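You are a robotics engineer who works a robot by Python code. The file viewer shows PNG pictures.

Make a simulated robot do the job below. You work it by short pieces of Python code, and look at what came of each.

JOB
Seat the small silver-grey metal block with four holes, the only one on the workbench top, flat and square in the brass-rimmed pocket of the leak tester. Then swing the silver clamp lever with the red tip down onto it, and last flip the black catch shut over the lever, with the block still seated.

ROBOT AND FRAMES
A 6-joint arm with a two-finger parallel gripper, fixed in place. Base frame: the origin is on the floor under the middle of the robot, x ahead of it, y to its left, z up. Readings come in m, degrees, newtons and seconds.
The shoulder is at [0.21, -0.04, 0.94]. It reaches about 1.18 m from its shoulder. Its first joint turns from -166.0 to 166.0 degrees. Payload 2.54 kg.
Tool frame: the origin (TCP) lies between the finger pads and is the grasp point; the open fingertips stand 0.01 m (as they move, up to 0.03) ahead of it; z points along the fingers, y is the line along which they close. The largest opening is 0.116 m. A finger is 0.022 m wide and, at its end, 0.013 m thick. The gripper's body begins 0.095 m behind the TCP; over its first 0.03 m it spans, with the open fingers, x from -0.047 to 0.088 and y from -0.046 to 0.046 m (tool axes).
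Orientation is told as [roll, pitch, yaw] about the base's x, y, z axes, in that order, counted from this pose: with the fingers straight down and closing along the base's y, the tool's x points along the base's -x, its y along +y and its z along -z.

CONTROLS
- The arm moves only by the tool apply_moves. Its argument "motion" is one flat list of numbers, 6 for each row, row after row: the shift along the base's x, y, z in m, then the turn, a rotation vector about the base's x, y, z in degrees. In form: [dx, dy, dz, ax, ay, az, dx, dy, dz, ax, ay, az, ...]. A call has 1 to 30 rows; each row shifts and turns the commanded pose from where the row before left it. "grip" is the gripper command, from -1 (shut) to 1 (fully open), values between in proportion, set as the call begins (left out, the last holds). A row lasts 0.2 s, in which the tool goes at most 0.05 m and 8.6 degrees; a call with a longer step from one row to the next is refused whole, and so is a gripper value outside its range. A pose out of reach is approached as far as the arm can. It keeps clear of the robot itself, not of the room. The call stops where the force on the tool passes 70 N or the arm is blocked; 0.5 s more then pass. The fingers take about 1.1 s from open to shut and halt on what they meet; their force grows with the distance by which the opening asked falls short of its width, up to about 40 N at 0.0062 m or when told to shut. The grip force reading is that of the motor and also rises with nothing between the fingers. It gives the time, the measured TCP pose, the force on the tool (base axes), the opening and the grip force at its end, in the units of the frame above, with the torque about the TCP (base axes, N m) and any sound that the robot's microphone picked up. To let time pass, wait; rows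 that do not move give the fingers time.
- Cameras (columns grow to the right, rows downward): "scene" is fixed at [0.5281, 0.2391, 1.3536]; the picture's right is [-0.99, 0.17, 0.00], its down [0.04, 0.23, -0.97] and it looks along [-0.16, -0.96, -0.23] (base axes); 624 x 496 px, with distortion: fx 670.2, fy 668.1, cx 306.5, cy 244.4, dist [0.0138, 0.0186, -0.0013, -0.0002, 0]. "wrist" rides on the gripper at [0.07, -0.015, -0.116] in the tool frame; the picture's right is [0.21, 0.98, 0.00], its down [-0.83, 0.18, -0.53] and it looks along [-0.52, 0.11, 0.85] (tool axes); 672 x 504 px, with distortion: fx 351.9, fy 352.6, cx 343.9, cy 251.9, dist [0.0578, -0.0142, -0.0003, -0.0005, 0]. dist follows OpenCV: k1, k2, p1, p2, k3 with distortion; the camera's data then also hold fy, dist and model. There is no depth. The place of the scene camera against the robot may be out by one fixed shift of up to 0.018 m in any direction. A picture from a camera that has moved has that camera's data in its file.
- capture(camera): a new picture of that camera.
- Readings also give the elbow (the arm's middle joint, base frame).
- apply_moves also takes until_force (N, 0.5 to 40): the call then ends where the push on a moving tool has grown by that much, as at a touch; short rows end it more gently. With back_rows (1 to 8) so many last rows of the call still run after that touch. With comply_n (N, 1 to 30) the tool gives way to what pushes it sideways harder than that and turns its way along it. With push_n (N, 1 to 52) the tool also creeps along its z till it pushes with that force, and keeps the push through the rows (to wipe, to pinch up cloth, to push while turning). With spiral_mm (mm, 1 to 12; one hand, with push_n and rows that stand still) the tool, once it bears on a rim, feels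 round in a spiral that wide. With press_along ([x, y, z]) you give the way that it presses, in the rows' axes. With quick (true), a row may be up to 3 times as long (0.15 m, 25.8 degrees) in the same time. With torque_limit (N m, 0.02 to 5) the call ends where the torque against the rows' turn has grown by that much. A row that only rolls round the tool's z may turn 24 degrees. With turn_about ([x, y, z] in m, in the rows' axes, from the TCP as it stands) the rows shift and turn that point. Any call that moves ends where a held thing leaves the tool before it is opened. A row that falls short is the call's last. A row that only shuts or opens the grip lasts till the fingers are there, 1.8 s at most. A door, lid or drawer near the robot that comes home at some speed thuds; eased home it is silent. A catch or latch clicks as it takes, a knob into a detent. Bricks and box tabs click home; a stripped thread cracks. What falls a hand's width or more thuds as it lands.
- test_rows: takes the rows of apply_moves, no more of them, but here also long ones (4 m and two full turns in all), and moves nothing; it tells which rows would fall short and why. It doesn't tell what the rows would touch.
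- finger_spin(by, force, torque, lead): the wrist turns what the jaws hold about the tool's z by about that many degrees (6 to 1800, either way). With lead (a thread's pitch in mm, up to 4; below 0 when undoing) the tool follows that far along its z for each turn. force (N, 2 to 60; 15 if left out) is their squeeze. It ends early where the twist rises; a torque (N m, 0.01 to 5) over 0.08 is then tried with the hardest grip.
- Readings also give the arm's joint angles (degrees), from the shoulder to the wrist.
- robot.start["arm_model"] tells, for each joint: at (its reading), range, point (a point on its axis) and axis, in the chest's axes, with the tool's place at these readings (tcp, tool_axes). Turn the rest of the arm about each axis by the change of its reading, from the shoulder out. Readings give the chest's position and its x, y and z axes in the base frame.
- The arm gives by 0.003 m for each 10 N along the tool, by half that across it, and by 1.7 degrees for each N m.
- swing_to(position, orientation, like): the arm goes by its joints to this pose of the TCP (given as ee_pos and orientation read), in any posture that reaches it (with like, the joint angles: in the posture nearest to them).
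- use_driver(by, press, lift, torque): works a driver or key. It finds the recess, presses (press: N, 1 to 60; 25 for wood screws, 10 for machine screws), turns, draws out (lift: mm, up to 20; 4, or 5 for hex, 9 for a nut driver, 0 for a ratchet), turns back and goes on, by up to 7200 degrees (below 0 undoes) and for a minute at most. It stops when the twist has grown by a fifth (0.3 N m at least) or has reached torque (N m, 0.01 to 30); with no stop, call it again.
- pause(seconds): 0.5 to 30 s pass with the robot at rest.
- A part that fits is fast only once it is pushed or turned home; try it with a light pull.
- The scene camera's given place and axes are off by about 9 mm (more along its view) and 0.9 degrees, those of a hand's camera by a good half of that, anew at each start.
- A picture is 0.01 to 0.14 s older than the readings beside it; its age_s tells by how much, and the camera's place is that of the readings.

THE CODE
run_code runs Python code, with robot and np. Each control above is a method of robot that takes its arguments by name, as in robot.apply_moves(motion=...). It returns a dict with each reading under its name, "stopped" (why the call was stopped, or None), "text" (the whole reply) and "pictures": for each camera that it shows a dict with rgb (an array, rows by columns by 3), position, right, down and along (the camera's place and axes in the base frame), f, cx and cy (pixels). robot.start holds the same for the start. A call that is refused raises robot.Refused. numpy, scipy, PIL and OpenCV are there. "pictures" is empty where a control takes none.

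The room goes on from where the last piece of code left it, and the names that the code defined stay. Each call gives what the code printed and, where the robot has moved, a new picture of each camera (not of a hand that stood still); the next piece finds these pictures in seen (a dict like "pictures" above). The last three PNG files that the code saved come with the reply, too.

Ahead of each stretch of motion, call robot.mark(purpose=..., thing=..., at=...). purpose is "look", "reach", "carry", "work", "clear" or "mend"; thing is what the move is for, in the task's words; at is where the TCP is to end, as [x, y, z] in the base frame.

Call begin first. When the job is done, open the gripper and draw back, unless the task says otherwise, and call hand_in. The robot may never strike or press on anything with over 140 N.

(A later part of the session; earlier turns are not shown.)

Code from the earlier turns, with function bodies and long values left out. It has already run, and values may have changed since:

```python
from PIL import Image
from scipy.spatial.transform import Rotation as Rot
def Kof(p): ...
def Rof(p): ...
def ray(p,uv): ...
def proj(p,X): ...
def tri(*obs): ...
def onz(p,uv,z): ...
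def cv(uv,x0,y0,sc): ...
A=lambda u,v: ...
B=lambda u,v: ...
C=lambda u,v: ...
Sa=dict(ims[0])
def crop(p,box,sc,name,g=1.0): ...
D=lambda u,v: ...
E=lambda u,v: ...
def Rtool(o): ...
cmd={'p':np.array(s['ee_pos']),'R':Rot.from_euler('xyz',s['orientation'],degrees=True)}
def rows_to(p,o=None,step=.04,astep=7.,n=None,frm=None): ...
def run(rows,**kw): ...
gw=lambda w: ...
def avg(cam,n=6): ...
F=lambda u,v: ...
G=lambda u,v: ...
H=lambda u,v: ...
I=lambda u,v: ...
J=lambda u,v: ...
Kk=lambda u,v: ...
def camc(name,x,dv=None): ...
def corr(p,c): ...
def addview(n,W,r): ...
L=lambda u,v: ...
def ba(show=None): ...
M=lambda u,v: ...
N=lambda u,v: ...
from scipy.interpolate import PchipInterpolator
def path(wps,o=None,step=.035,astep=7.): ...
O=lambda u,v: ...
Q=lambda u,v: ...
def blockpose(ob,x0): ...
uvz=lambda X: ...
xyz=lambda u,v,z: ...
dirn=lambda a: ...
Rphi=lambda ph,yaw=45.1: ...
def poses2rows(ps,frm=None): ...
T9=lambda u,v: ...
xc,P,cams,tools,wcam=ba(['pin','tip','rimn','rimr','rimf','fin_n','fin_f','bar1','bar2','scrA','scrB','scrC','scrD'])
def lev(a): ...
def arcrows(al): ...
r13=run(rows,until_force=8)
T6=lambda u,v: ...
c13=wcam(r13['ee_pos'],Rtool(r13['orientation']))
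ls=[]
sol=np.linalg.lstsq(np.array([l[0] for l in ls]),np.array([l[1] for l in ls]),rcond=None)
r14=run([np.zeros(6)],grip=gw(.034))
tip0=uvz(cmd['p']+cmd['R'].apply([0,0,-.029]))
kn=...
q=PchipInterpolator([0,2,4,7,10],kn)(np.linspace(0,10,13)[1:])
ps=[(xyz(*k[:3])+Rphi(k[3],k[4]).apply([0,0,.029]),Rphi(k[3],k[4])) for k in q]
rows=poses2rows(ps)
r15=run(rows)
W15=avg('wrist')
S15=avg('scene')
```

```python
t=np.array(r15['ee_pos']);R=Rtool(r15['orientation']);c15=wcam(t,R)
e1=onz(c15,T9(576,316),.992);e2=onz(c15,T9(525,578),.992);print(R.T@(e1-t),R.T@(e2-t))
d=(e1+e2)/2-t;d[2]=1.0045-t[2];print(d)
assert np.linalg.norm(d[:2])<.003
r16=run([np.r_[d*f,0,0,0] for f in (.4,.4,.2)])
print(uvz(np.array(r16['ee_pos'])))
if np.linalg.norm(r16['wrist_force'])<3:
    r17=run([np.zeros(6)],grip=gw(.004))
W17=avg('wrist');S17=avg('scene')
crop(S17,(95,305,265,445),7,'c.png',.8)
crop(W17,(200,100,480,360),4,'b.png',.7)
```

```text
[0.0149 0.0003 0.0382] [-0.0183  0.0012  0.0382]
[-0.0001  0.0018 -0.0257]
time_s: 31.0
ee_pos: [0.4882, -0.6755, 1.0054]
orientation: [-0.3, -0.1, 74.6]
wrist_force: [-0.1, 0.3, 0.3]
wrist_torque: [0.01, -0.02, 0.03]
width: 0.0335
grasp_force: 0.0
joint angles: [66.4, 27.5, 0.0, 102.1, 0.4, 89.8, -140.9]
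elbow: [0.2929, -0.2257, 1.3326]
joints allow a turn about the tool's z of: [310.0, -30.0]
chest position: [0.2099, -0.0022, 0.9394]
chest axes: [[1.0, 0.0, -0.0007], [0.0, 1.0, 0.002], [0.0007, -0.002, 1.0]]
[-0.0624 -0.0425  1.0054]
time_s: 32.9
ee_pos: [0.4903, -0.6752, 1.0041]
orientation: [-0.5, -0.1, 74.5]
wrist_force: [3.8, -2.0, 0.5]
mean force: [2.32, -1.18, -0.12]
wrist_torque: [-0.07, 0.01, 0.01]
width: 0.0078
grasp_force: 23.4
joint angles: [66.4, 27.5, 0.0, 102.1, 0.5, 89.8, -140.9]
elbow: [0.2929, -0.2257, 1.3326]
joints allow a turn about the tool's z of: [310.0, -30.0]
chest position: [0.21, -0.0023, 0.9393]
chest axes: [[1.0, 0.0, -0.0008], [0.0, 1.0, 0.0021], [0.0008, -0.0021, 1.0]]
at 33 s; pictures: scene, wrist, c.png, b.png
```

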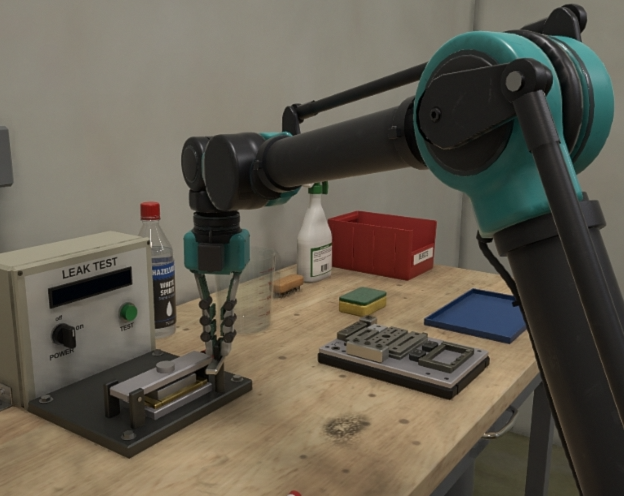

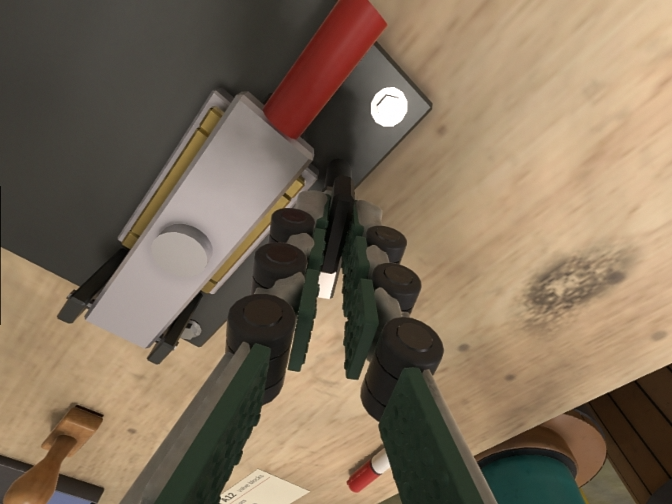

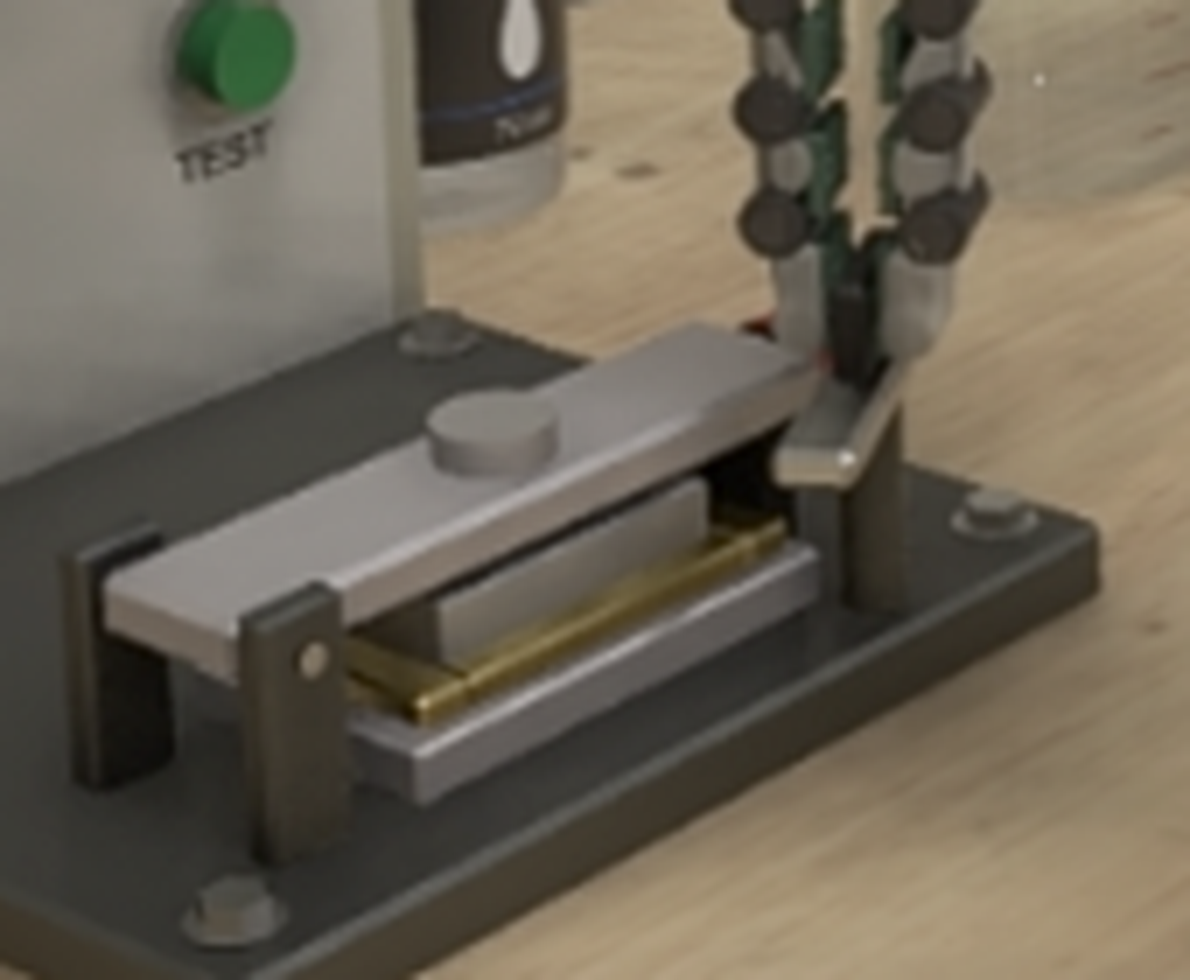

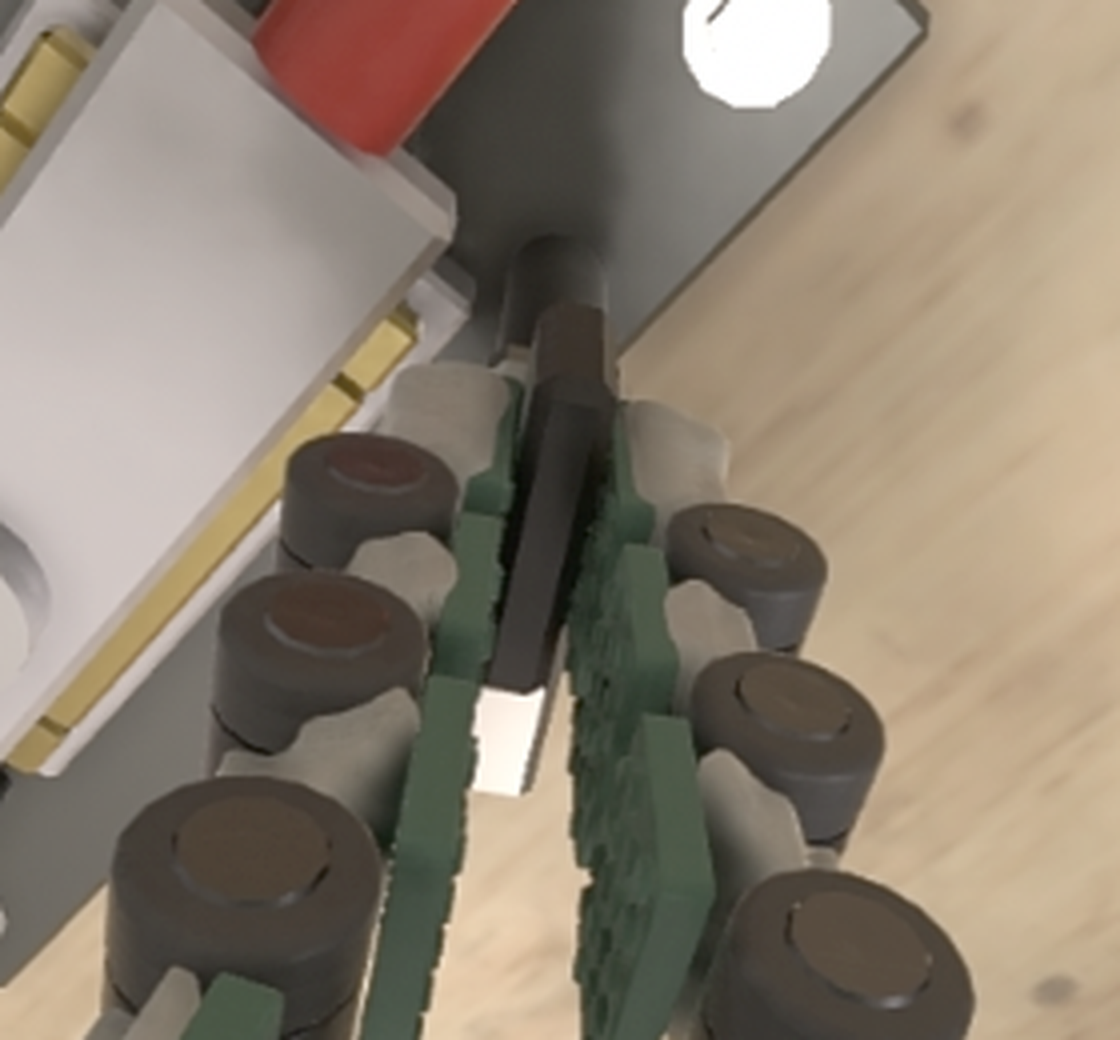

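```python
robot.mark(purpose='work',thing='black catch',at=xyz(-.0621,-.0404,1.0045).tolist())
an=[4,7,7,7,7,6,6,6,6,7,7,7,7,7,7,7,6,4,3,1.5];print(sum(an))
rows=[np.r_[0,0,0,0,0,-a].astype(float) for a in an];rows[0][:3]=[.0004,-.0005,0]
r18=run(rows,torque_limit=.4)
print(uvz(np.array(r18['ee_pos'])))
W18=avg('wrist');S18=avg('scene')
crop(S18,(95,305,265,445),7,'c.png',.8)
crop(W18,(200,100,480,360),4,'b.png',.7)
```

```text
119.5
time_s: 37.2
ee_pos: [0.4903, -0.6784, 1.0043]
orientation: [-0.1, -0.6, -44.9]
wrist_force: [2.8, -6.5, 0.0]
wrist_torque: [-0.17, -0.04, 0.03]
width: 0.0078
grasp_force: 23.9
joint angles: [66.2, 27.4, 0.0, 102.1, -0.1, 89.3, -21.3]
elbow: [0.2942, -0.2276, 1.3354]
joints allow a turn about the tool's z of: [190.0, -150.0]
chest position: [0.21, -0.0025, 0.9393]
chest axes: [[1.0, 0.0, -0.0008], [0.0, 1.0, 0.0024], [0.0008, -0.0024, 1.0]]
[-0.063  -0.039   1.0043]
at 37 s; pictures: scene, wrist, c.png, b.png
```

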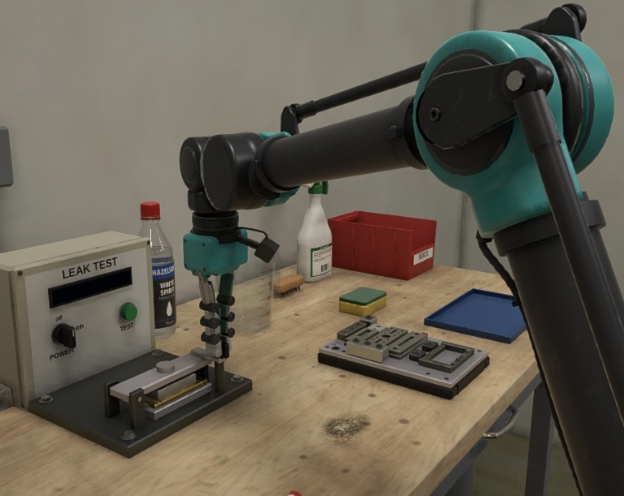

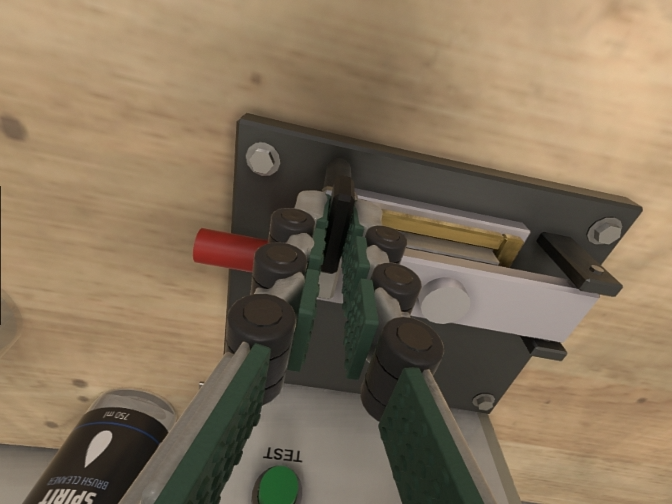

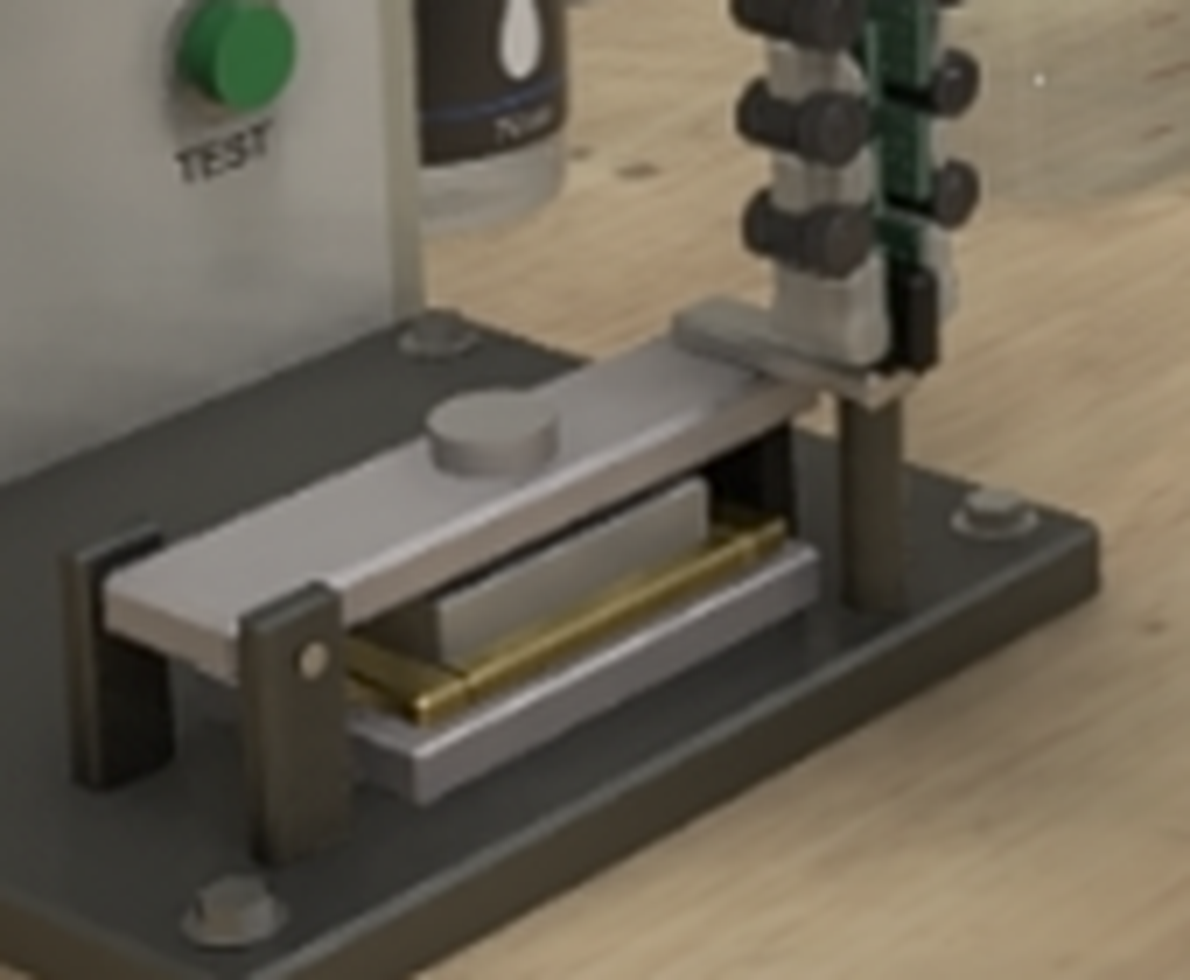

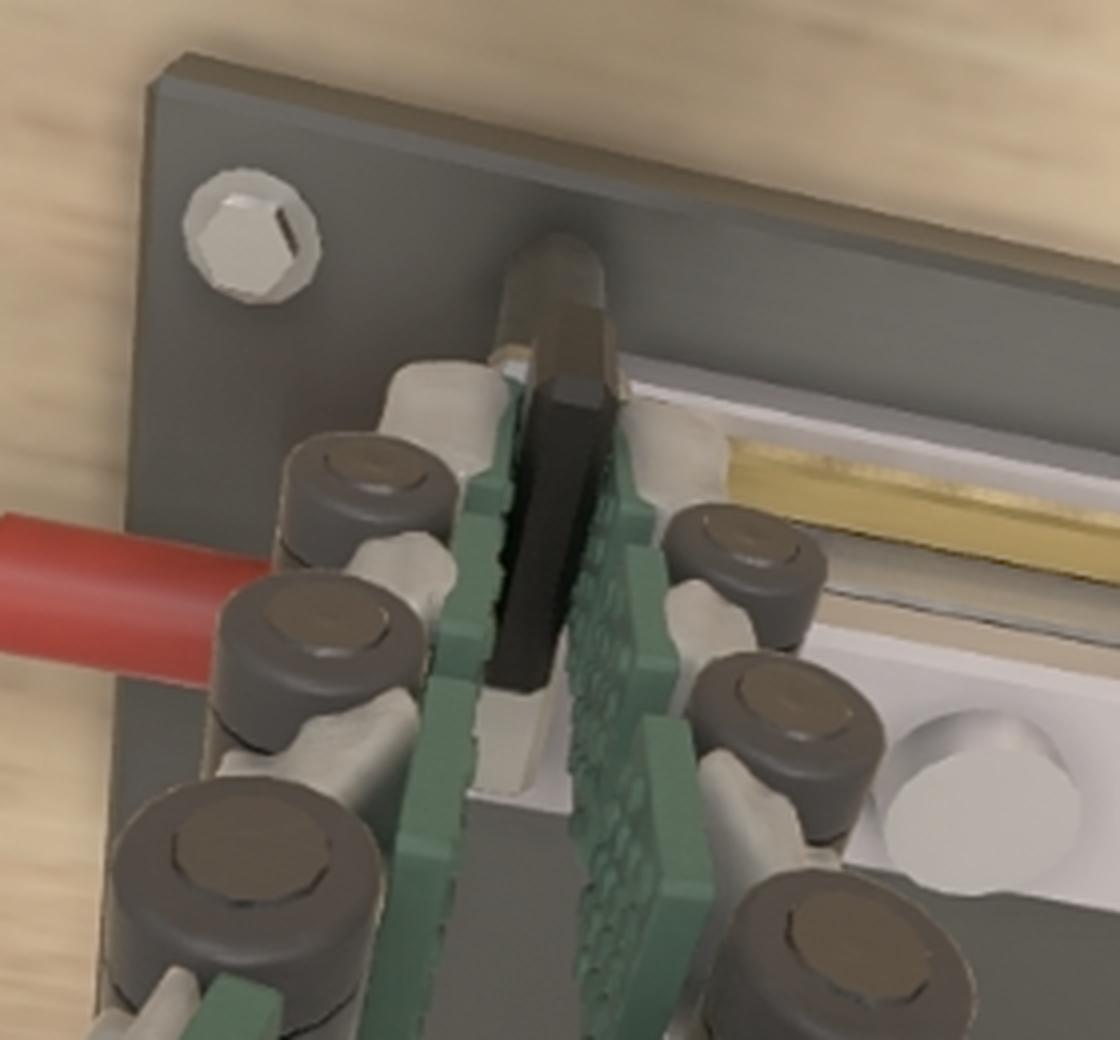

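```python
end=xyz(-.0621,-.085,1.13)
robot.mark(purpose='clear',thing='black catch',at=end.tolist())
r19=run([np.zeros(6)],grip=gw(.034))
c=uvz(cmd['p'])
r20=run(path([xyz(c[0],c[1],1.045),end],step=.025),grip=1)
W20=avg('wrist');S20=avg('scene')
crop(S20,(95,305,265,445),7,'c.png',.8)
crop(W20,(220,100,540,300),4,'b.png',.8)
df=np.abs(S20['rgb'].astype(int)-Sa['rgb']).max(2)
Image.fromarray(np.clip(df*4,0,255).astype(np.uint8)).resize((1248,992)).save('a.png')
```

```text
time_s: 38.3
ee_pos: [0.49, -0.6782, 1.0046]
orientation: [-0.2, -0.4, -45.0]
wrist_force: [-0.3, 1.3, -0.6]
mean force: [0.32, -0.57, -0.4]
wrist_torque: [0.01, 0.02, 0.02]
width: 0.0337
grasp_force: 0.1
joint angles: [66.2, 27.4, 0.0, 102.0, -0.1, 89.4, -21.1]
elbow: [0.2962, -0.2263, 1.3333]
joints allow a turn about the tool's z of: [190.0, -150.0]
chest position: [0.2099, -0.0021, 0.9394]
chest axes: [[1.0, 0.0, -0.0007], [0.0, 1.0, 0.002], [0.0007, -0.002, 1.0]]
time_s: 40.0
ee_pos: [0.4581, -0.6449, 1.1293]
orientation: [-0.3, -0.1, -44.6]
wrist_force: [-0.3, 0.7, 0.3]
wrist_torque: [0.0, -0.02, -0.01]
width: 0.1159
grasp_force: 0.0
joint angles: [67.6, 20.5, 0.0, 87.1, -0.1, 89.7, -23.0]
elbow: [0.2674, -0.1829, 1.357]
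joints allow a turn about the tool's z of: [190.0, -150.0]
chest position: [0.2099, -0.002, 0.9394]
chest axes: [[1.0, 0.0, -0.0006], [0.0, 1.0, 0.0018], [0.0006, -0.0018, 1.0]]
at 40 s; pictures: scene, wrist, c.png, b.png, a.png
```

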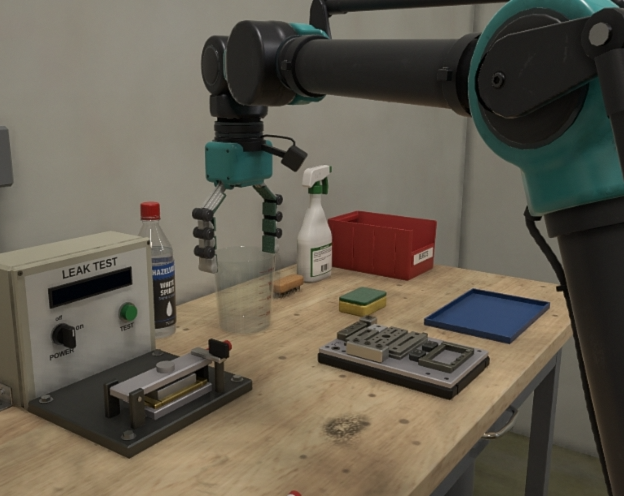

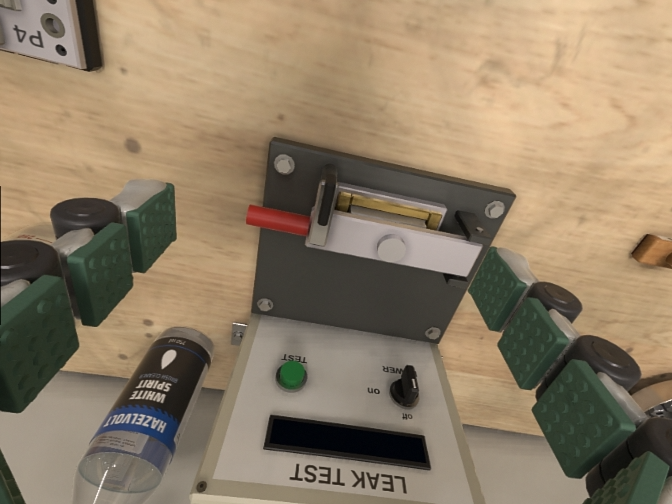

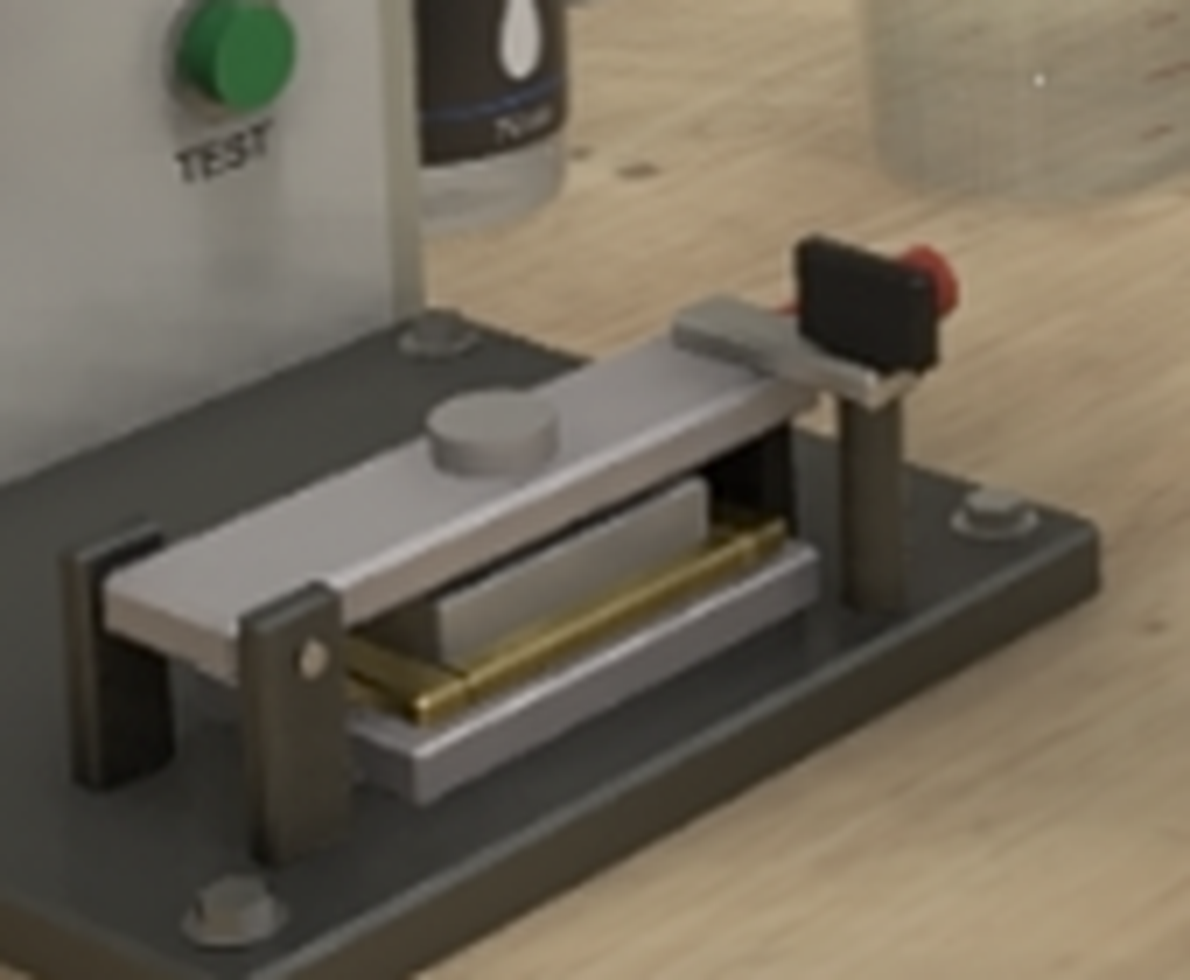

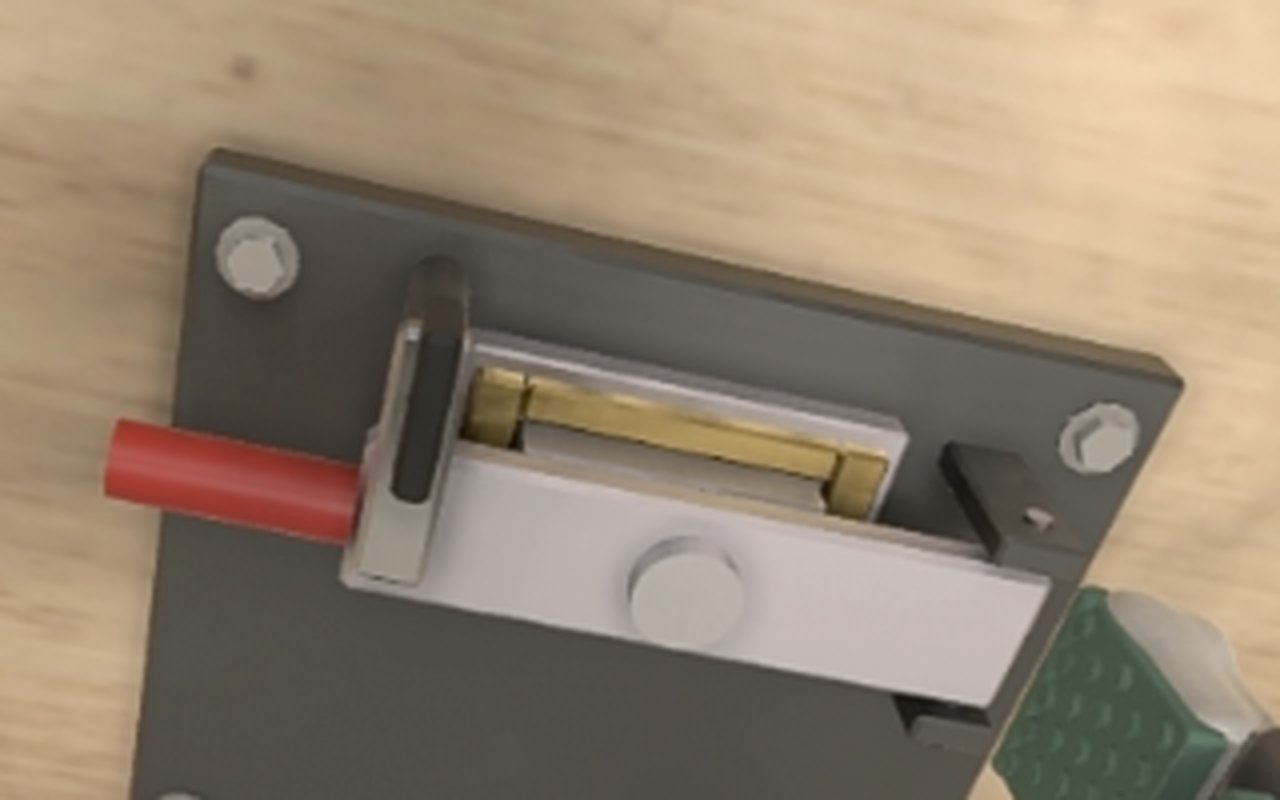

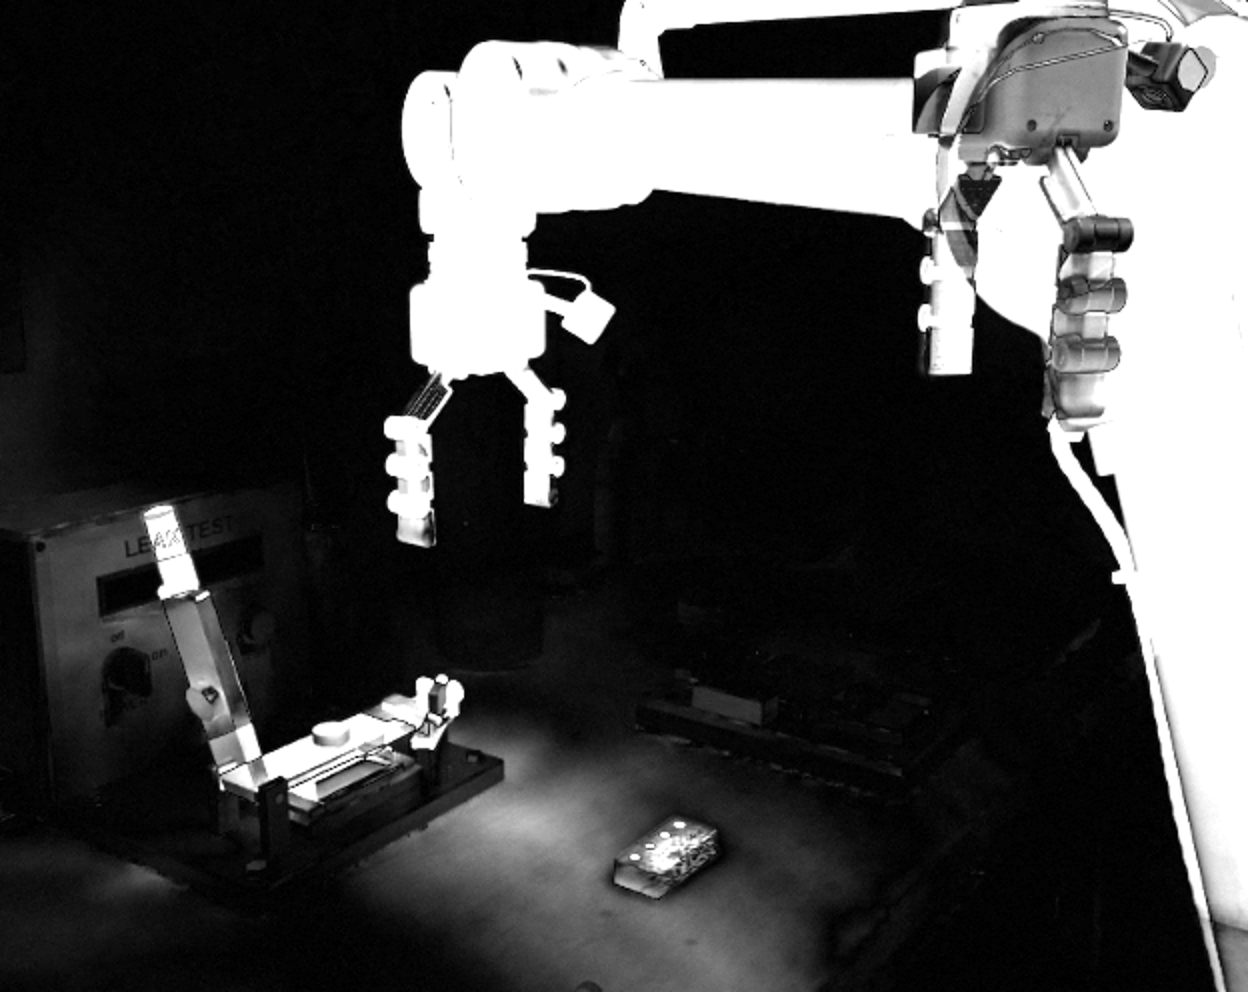

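Request:
hand_in()

```text
Handed in.
```

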